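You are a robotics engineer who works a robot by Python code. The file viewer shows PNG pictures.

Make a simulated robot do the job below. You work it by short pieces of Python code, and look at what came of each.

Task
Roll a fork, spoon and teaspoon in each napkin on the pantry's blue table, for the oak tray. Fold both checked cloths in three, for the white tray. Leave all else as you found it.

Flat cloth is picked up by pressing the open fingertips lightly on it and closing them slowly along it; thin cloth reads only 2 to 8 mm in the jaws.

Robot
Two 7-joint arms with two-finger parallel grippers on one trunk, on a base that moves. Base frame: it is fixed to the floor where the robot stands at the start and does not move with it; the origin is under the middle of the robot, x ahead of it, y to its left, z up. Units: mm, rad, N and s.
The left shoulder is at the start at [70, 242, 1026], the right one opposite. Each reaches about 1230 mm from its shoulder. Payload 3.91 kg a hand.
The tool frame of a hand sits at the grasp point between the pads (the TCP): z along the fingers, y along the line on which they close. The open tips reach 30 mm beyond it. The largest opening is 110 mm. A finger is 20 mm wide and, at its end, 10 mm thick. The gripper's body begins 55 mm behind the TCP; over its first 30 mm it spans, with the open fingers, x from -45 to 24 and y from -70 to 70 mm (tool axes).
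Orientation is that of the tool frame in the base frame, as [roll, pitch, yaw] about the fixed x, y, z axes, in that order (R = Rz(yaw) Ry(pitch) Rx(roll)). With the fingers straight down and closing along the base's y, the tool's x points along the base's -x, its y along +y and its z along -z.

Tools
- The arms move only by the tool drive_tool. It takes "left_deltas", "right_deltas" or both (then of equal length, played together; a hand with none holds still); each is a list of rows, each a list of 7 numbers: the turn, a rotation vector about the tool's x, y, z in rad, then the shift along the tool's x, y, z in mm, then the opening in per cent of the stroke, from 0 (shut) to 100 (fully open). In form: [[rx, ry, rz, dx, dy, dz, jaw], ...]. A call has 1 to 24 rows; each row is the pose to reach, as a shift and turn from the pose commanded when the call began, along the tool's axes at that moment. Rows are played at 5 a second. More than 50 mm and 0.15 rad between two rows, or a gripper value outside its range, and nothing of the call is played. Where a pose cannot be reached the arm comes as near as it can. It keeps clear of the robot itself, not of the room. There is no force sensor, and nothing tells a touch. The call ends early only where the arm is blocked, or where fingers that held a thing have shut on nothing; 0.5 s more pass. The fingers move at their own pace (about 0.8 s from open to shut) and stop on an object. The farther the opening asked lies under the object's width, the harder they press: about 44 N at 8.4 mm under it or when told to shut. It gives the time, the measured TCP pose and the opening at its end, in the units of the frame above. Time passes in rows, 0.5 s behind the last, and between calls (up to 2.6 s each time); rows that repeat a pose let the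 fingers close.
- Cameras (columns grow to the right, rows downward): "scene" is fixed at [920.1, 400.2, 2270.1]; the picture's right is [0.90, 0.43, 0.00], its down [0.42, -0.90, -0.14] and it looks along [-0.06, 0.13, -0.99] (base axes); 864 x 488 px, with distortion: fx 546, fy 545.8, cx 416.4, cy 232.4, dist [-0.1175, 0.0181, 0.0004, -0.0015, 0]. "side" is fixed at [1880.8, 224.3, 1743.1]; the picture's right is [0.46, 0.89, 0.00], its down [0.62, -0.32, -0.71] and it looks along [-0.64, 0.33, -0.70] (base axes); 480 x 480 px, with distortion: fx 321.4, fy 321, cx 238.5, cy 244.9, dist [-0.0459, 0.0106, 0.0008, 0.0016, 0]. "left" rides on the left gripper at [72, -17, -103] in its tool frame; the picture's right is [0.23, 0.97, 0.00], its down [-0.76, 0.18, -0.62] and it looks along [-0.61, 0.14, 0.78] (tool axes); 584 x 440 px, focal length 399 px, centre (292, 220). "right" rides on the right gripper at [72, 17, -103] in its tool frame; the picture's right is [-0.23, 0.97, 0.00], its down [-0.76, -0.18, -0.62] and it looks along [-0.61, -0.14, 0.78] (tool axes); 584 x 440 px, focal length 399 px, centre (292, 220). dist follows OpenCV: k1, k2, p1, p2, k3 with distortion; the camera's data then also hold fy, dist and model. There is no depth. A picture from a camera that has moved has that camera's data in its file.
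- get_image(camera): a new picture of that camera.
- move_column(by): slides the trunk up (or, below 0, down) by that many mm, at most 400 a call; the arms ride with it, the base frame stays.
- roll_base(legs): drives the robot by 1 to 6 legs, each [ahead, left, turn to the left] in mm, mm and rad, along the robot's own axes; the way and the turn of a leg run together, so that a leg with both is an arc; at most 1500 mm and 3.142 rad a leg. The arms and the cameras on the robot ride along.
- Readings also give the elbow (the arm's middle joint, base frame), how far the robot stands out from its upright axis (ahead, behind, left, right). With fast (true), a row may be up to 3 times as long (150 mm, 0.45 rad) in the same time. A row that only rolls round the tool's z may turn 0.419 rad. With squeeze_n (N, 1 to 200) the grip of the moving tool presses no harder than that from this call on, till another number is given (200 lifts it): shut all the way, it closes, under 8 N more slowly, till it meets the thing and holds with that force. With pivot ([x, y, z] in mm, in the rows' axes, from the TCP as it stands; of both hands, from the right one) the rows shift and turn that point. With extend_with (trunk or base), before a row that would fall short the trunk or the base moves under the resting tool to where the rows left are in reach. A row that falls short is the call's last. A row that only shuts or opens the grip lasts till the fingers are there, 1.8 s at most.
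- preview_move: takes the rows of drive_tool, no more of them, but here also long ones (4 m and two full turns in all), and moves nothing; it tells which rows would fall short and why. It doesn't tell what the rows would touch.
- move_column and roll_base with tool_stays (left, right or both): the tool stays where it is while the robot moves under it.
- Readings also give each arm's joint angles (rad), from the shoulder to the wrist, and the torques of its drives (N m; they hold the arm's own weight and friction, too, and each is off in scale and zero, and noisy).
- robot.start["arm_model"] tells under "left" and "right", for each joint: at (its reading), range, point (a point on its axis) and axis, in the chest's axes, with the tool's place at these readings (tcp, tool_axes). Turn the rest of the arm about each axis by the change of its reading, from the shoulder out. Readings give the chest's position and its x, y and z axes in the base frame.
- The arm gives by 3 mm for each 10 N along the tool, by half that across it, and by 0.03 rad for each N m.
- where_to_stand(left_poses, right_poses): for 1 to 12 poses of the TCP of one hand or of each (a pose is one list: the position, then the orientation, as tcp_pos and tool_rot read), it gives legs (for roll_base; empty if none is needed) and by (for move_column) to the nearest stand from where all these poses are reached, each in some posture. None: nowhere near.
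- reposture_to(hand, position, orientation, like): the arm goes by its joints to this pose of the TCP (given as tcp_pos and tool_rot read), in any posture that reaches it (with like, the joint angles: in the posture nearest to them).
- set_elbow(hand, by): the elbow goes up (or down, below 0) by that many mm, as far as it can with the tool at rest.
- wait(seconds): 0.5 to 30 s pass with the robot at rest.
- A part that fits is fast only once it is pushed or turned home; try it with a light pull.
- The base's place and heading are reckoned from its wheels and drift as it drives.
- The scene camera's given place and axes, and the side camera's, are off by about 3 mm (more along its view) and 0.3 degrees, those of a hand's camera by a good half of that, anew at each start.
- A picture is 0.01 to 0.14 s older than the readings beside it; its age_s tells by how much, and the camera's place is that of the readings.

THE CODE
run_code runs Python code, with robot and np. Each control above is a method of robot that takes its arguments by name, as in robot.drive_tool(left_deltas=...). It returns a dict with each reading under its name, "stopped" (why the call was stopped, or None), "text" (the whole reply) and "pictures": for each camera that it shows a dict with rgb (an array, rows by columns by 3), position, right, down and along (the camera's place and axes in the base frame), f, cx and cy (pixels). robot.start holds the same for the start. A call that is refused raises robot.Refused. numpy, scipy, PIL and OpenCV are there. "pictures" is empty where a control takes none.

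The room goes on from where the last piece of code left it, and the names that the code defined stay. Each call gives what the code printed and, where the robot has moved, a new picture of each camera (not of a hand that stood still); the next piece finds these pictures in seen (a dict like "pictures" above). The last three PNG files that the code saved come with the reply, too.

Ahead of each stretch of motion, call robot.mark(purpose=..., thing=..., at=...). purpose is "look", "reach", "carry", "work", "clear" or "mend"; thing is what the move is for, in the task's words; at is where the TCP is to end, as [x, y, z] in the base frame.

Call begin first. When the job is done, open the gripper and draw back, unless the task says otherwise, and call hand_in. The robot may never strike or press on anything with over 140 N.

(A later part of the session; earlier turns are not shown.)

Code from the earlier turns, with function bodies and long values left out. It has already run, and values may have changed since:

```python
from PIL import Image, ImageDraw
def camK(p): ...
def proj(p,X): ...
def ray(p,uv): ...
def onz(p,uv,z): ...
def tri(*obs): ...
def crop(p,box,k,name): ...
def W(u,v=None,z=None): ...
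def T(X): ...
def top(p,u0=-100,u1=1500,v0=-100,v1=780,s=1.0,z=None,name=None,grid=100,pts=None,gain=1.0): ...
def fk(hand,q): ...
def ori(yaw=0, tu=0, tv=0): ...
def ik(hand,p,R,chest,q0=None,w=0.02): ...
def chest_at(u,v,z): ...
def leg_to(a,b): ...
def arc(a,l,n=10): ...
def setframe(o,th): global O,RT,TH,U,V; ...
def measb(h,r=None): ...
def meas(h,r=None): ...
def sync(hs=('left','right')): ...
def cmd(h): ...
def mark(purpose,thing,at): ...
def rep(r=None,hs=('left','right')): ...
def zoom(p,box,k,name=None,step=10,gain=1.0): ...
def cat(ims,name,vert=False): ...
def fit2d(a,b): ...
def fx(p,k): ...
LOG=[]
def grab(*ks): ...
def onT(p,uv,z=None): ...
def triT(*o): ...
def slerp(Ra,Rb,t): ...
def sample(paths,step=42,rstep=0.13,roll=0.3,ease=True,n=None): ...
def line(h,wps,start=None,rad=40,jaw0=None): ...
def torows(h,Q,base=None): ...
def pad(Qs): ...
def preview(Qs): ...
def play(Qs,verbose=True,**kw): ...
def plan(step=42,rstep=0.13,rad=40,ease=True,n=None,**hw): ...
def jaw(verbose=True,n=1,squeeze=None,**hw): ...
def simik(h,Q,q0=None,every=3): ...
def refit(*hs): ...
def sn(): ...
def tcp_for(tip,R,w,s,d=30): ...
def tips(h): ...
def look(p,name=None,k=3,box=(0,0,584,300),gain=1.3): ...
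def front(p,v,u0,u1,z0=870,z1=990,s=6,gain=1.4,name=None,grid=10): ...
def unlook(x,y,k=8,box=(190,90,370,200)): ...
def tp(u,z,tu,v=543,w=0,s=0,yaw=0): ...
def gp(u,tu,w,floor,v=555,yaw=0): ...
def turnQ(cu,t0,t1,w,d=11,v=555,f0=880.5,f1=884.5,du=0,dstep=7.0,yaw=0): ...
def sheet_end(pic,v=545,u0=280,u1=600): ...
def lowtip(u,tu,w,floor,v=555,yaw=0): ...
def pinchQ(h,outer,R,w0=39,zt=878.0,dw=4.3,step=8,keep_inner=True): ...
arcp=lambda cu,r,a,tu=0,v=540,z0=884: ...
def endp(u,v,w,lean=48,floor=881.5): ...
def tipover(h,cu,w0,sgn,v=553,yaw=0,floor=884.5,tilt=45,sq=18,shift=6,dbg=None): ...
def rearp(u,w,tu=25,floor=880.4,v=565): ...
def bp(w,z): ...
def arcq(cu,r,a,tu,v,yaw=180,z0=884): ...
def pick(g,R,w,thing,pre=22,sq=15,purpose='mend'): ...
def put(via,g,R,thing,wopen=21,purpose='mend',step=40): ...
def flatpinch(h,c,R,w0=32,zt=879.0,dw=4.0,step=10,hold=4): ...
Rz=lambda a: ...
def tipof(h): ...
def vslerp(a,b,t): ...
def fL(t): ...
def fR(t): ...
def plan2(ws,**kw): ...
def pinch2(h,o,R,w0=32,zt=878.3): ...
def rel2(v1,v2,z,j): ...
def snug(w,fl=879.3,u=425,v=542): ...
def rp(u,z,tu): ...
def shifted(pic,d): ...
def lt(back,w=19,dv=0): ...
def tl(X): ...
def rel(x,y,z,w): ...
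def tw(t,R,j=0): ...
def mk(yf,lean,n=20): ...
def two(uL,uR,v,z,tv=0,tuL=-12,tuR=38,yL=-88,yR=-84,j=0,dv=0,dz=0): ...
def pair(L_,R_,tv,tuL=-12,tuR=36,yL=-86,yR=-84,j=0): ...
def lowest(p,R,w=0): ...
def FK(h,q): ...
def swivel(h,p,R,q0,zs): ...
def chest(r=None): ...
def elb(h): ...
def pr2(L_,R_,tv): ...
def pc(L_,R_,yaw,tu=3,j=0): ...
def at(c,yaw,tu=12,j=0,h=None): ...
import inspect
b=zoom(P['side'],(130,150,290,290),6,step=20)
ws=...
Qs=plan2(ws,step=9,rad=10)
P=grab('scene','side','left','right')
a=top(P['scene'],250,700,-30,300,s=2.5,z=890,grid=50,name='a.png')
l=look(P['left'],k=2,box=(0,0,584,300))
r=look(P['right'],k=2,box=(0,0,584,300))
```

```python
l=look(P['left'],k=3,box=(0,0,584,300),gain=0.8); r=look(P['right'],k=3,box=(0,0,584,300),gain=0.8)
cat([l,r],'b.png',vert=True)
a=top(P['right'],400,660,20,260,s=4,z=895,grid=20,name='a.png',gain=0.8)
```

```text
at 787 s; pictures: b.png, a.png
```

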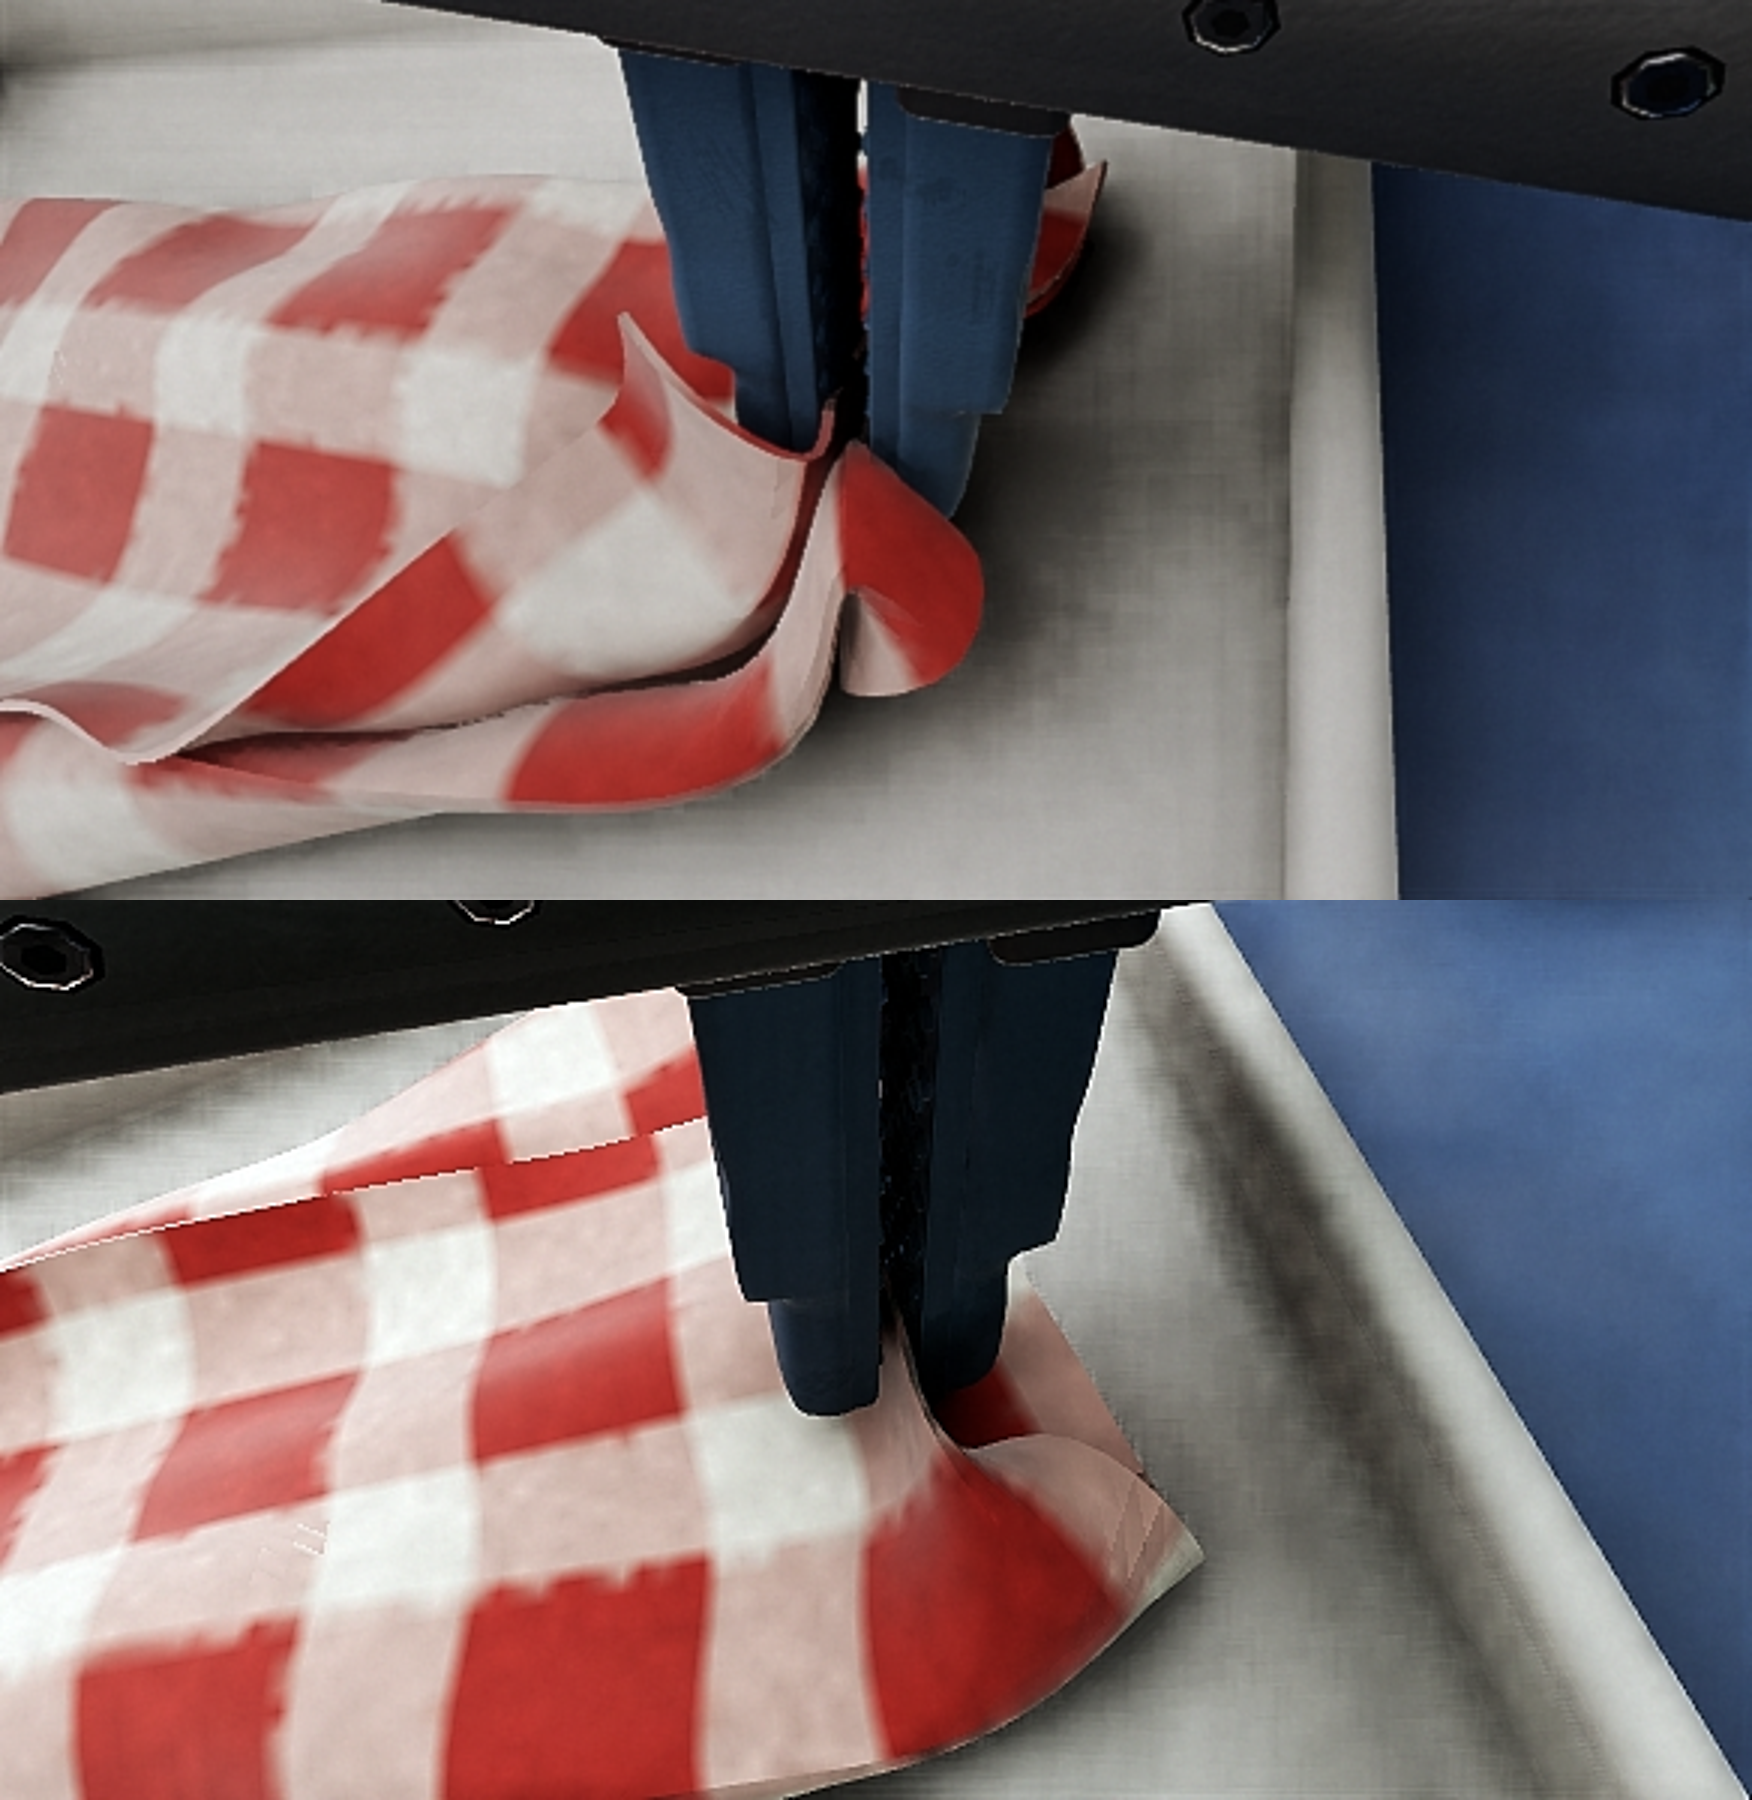

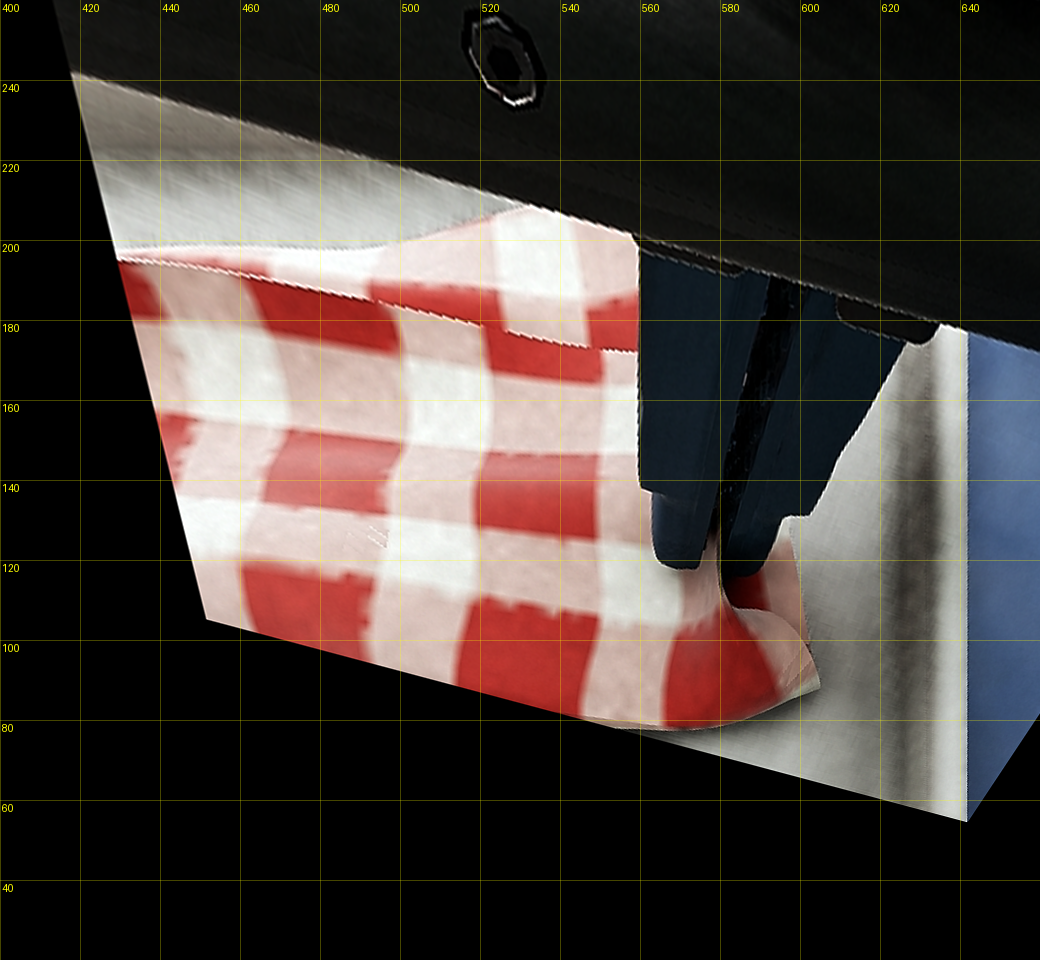

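```python
import os,glob,time
fs=sorted(glob.glob('/workdir/runs/start0/*'),key=os.path.getmtime)
print(len(fs)); 
for f in fs[-40:]: print(f, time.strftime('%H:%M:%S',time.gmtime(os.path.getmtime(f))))
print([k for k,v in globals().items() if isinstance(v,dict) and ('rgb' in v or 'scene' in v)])
```

```text
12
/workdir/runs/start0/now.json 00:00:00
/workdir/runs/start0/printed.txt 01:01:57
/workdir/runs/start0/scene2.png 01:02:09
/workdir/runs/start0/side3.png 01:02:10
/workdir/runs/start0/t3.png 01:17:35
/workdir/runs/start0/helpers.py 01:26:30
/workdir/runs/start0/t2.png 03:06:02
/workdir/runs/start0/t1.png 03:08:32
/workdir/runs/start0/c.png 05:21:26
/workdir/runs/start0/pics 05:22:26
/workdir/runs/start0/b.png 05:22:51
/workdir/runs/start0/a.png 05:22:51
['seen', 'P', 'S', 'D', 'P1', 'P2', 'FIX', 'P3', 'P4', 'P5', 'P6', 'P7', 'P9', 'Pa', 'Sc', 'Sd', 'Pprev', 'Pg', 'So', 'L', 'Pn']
at 787 s; pictures: none, as the robot has not moved
```

```python
fs=sorted(glob.glob('/workdir/runs/start0/pics/*'),key=os.path.getmtime)
print(len(fs)); 
for f in fs[-40:]: print(os.path.basename(f), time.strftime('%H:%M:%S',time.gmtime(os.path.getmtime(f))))
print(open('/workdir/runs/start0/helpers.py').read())
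```

```text
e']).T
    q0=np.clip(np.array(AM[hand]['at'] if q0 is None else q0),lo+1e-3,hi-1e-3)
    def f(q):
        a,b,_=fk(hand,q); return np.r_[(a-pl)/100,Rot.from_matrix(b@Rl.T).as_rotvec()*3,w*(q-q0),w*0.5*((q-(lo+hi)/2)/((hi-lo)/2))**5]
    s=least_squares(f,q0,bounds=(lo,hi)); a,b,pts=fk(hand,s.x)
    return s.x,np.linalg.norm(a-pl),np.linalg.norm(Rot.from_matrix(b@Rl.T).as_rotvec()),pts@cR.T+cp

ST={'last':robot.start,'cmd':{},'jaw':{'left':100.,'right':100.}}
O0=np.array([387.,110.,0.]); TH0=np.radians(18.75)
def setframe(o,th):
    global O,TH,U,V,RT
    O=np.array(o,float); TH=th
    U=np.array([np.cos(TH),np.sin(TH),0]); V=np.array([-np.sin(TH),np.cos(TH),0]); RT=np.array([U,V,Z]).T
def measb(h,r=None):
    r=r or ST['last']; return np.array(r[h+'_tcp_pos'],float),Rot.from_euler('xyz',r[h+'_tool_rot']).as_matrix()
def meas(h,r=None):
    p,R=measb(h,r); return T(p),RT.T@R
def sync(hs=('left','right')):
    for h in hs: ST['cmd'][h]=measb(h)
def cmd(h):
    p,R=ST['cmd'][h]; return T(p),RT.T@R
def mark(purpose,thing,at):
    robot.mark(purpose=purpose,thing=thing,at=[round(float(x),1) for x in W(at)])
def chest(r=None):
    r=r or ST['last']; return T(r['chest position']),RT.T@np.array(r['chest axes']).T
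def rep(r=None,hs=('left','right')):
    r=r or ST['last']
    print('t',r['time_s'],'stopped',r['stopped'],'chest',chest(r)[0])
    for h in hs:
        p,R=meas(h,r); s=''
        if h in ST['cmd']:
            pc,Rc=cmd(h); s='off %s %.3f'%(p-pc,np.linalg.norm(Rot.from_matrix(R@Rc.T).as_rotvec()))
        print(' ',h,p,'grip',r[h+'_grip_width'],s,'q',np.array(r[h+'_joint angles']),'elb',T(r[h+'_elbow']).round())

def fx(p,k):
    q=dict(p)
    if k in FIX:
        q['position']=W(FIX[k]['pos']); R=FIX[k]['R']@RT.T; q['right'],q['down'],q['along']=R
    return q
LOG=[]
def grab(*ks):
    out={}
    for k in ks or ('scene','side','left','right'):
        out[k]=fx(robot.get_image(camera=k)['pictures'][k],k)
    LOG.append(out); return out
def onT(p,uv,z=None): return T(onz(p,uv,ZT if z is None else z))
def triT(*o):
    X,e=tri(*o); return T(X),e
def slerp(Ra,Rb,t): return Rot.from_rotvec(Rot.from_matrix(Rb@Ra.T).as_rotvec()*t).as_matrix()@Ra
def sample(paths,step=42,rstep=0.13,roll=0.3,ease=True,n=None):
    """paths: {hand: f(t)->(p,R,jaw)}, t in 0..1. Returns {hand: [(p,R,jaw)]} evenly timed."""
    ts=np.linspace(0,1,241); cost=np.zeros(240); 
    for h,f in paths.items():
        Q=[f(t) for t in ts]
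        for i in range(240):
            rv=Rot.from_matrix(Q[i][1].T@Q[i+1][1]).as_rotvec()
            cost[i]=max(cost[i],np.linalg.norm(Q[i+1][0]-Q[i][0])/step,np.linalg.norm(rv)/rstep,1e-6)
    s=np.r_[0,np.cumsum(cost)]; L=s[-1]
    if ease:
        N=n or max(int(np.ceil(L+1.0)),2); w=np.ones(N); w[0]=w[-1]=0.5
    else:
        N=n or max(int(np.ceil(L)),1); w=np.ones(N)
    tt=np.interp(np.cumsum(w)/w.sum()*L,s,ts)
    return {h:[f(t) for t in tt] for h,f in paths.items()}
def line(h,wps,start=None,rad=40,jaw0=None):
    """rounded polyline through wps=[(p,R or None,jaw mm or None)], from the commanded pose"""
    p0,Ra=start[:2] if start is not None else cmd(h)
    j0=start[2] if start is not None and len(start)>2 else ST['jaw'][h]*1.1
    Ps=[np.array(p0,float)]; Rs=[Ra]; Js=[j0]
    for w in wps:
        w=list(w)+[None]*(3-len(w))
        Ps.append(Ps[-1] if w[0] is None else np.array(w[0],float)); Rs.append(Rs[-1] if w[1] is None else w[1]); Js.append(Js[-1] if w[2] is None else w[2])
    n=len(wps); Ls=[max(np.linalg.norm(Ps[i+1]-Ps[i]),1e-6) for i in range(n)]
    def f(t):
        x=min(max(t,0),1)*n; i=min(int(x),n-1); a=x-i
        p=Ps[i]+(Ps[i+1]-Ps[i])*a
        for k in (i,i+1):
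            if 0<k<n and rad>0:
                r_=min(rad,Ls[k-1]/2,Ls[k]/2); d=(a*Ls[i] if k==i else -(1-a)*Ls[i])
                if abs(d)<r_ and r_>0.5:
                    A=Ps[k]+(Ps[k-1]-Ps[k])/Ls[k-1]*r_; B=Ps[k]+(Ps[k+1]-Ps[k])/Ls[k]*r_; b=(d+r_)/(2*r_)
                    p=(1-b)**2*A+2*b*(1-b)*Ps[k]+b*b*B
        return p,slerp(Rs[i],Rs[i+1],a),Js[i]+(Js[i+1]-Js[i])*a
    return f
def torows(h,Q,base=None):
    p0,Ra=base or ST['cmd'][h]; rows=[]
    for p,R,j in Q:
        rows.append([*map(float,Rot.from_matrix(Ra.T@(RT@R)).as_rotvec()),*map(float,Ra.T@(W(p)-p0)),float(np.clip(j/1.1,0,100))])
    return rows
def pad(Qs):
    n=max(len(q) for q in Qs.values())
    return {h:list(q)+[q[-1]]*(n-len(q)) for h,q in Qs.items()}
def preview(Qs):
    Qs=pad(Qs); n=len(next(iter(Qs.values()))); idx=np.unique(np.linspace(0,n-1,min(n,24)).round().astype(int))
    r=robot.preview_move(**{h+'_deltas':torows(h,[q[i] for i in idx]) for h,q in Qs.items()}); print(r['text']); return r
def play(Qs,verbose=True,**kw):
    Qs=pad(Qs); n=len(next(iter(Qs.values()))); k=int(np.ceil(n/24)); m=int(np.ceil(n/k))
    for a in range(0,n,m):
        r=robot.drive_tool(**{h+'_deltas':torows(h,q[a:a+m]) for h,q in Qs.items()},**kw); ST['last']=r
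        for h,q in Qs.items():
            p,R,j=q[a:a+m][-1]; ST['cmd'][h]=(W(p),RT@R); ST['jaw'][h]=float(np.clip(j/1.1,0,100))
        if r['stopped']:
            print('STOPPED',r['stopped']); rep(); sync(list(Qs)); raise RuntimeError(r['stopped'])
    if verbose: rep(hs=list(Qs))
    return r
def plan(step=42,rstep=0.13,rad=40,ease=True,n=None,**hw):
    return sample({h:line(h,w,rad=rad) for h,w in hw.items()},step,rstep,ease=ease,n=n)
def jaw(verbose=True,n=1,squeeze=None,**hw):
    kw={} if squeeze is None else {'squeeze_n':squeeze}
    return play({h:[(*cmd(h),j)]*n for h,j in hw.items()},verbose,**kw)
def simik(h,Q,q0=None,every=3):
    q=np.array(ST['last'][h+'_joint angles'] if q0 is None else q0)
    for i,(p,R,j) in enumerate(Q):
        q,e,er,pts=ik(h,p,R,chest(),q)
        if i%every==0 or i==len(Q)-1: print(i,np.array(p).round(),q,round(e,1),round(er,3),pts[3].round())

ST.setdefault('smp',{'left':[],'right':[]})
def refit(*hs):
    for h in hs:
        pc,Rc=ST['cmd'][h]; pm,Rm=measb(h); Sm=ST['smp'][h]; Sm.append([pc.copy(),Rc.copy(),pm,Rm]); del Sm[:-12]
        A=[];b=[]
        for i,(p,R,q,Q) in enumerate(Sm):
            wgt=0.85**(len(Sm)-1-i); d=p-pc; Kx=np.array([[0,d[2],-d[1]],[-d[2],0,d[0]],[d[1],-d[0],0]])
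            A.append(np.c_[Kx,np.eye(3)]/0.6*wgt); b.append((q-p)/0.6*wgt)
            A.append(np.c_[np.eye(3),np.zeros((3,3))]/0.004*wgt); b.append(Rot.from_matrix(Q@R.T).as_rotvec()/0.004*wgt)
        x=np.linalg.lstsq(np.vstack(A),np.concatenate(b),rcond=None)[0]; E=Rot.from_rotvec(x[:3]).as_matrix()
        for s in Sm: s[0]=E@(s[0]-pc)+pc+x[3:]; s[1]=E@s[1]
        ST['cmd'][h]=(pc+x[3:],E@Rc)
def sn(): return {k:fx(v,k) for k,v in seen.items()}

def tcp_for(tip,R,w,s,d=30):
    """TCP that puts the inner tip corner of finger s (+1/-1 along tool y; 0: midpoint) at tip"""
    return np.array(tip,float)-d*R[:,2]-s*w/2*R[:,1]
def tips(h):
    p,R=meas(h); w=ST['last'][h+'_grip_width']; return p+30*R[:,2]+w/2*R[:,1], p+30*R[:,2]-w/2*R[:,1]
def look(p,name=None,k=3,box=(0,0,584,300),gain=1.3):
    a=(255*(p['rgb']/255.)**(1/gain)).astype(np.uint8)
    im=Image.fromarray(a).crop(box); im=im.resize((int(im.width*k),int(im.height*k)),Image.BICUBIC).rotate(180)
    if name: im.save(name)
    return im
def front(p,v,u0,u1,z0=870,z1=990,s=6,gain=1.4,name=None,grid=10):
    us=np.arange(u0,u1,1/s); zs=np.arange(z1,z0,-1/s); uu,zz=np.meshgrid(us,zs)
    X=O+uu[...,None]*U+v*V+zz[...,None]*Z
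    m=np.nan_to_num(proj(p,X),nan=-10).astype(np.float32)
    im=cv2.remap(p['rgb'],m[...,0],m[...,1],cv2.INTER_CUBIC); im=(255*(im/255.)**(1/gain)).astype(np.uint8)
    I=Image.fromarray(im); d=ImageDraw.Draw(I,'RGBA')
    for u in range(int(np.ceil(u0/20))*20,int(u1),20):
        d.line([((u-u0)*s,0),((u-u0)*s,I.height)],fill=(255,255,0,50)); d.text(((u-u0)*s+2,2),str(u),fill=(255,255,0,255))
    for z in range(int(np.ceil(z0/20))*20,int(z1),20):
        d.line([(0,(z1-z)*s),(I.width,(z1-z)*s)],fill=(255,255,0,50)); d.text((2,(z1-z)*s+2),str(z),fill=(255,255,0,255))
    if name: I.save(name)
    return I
at 787 s; pictures: none, as the robot has not moved
```

```python
print(len(LOG))
ims=[]
for L_ in [l for l in LOG if 'scene' in l][-9:-2]:
    ims.append(top(L_['scene'],100,660,40,620,s=1.1,z=885,grid=100))
cat([cat(ims[:4],None),cat(ims[4:],None)],'a.png',vert=True)
```

```text
165
at 787 s; pictures: none, as the robot has not moved
```

View /workdir/runs/start0/a.png

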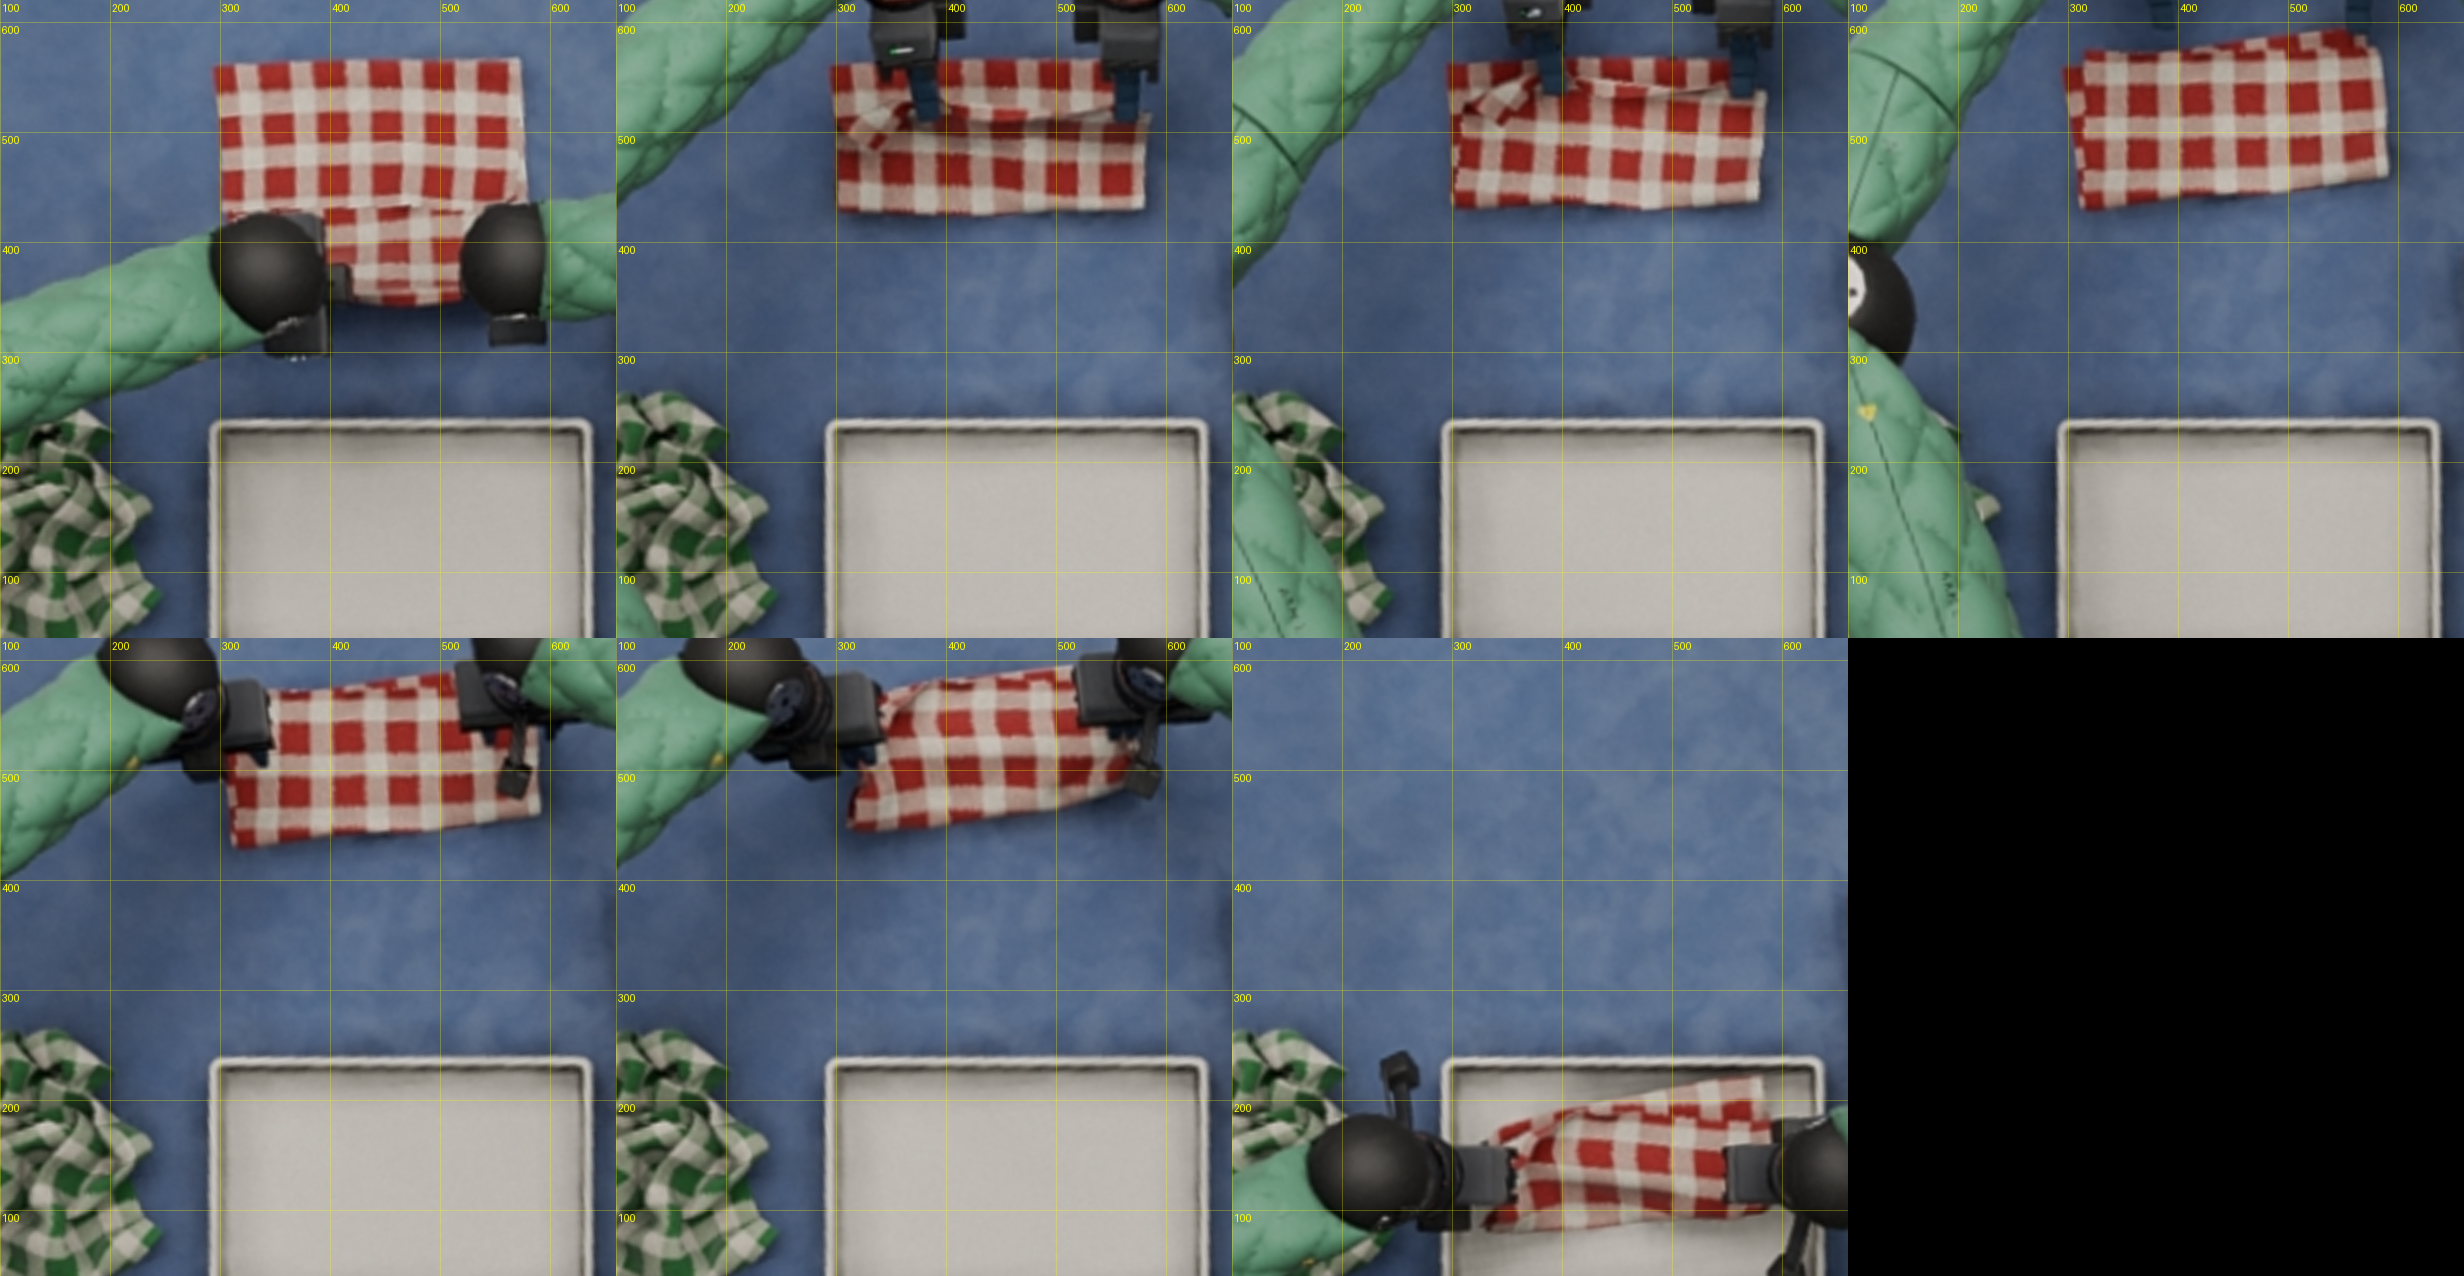

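```python
Qs=plan2([pc((349,123,895),(579,137,895),0,16)],step=7)
Q2=None
mark('carry','red checked cloth',(587,137,924))
play(Qs,verbose=False)
ws=[pc((346,123,896),(582,137,896),0,16,j=16),pc((345,123,896),(583,137,896),0,16,j=16),pc((337,123,903),(591,137,903),0,16,j=16)]
Qa={'left':[w[0] for w in ws],'right':[w[1] for w in ws]}
mark('clear','red checked cloth',(660,140,1040))
play(Qa,verbose=False)
Qs=plan2([pc((331,123,935),(597,137,935),0,16,j=20),pc((285,135,1010),(650,140,1010),0,16,j=30)],step=35,rad=20)
play(Qs)
P=grab('scene','left','right')
a=top(P['scene'],250,700,-30,300,s=2.5,z=890,grid=50,name='a.png')
l=look(P['left'],k=2,box=(0,0,584,300)); r=look(P['right'],k=2,box=(0,0,584,300))
cat([l,r],'b.png',vert=True)
```

```text
t 791.6 stopped None chest [ 653.91 -317.12 1288.3 ]
  left [ 276.5  133.3 1038.8] grip 28.6 off [-0.23 -1.7  -0.04] 0.002 q [ 1.69  1.61 -1.85  2.45 -1.52  1.26  0.82] elb [-125. -226. 1280.]
  right [ 657.7   138.38 1039.8 ] grip 31.2 off [-0.57 -1.62  0.96] 0.003 q [ 2.04  0.48 -2.2   2.42  1.47 -0.74  1.85] elb [1133.  185. 1493.]
at 792 s; pictures: scene, right, left, side, a.png, b.png
```

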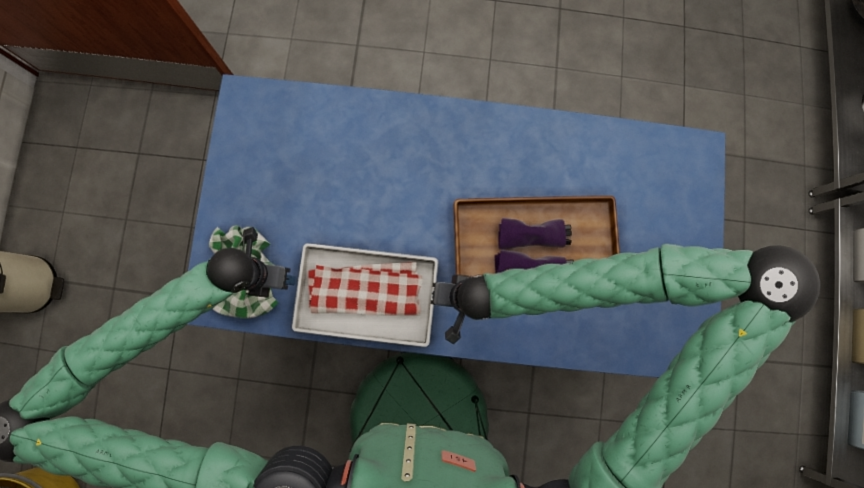

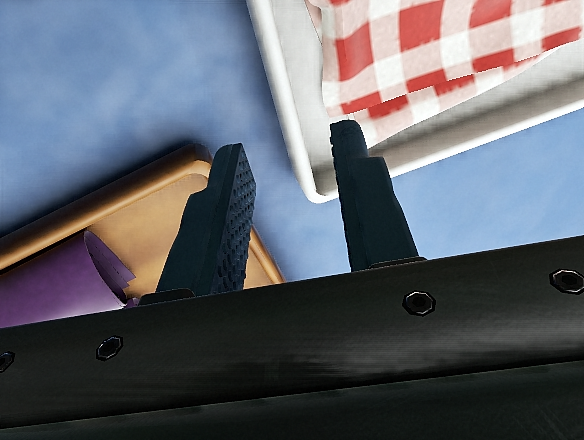

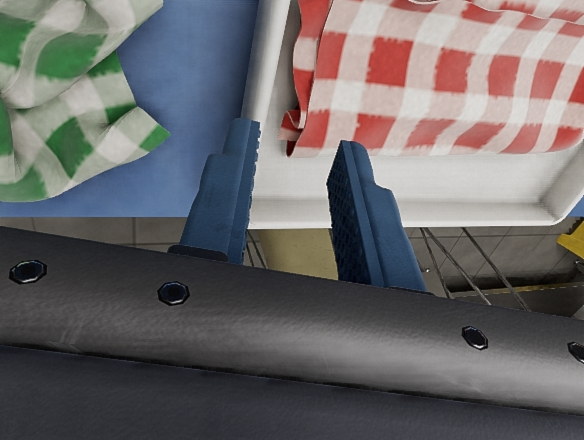

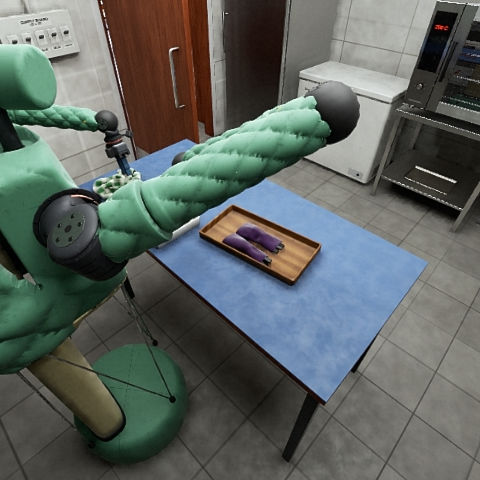

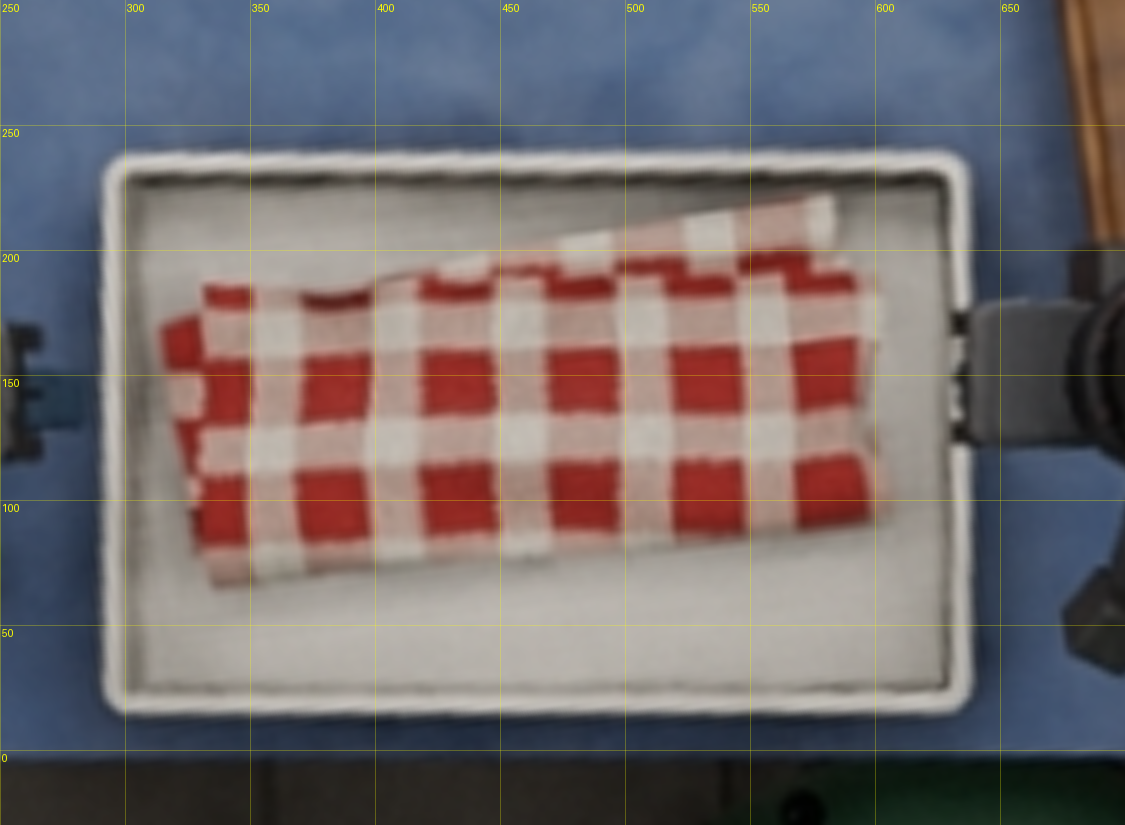

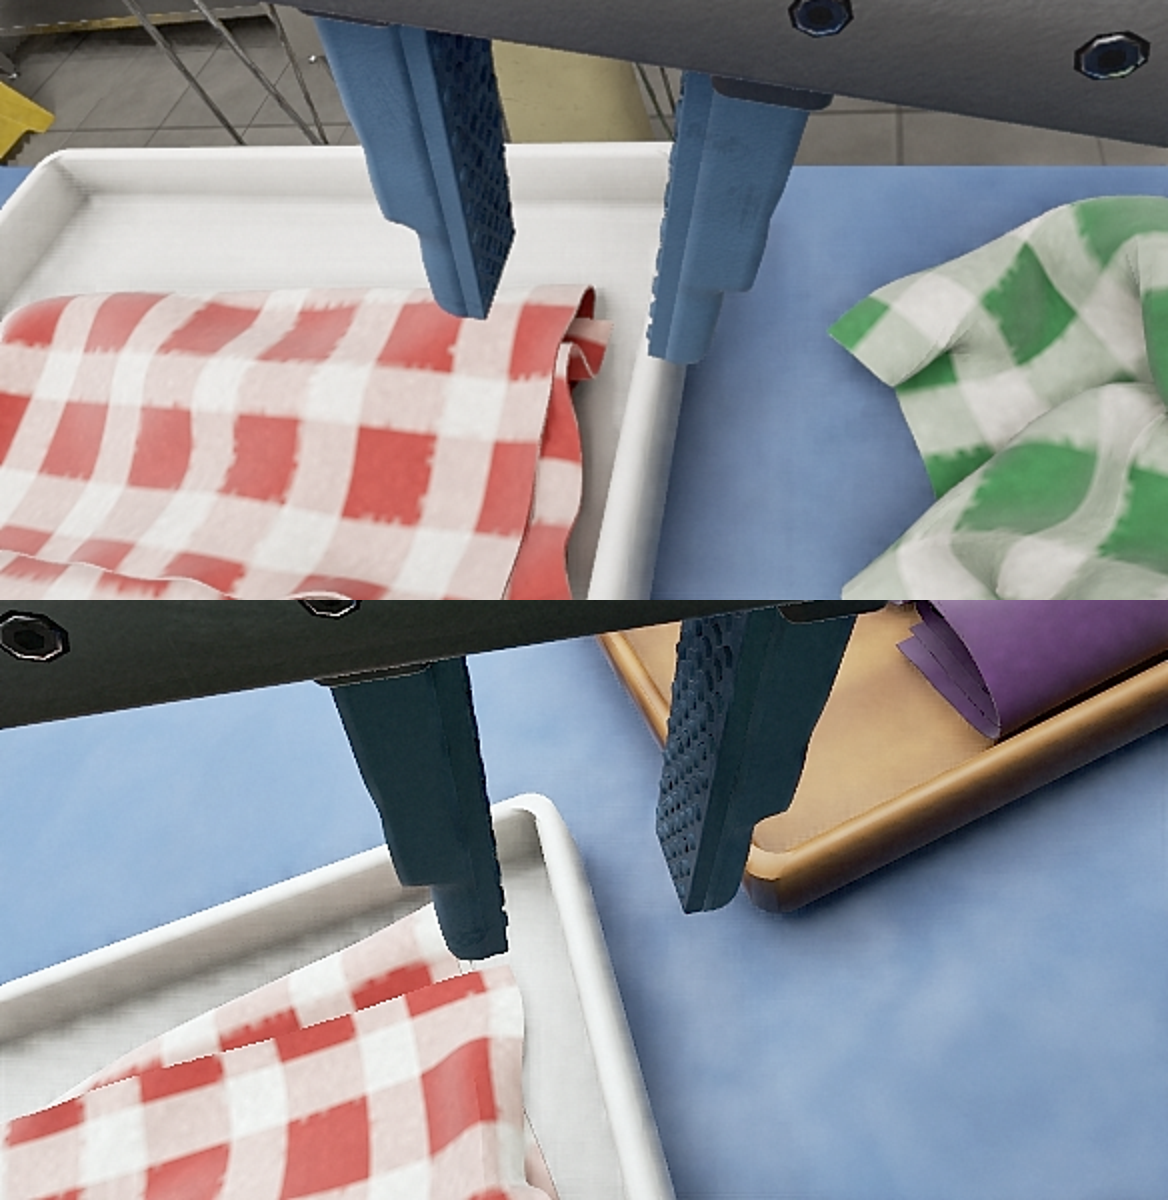

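```python
l=look(P['left'],k=7,box=(250,0,420,180),gain=0.9); r=look(P['right'],k=7,box=(280,0,450,180),gain=0.9)
cat([l,r],'b.png')
a=top(P['left'],290,640,30,240,s=4,z=895,grid=20,gain=0.9)
b=top(P['scene'],290,640,30,240,s=4,z=895,grid=20)
c=top(P['right'],290,640,30,240,s=4,z=895,grid=20,gain=0.9)
cat([a,b,c],'a.png',vert=True)
print(T(P['left']['position']),T(P['right']['position']))
```

```text
[ 232.21  205.89 1133.5 ] [ 669.99   66.42 1144.4 ]
at 792 s; pictures: none, as the robot has not moved
```

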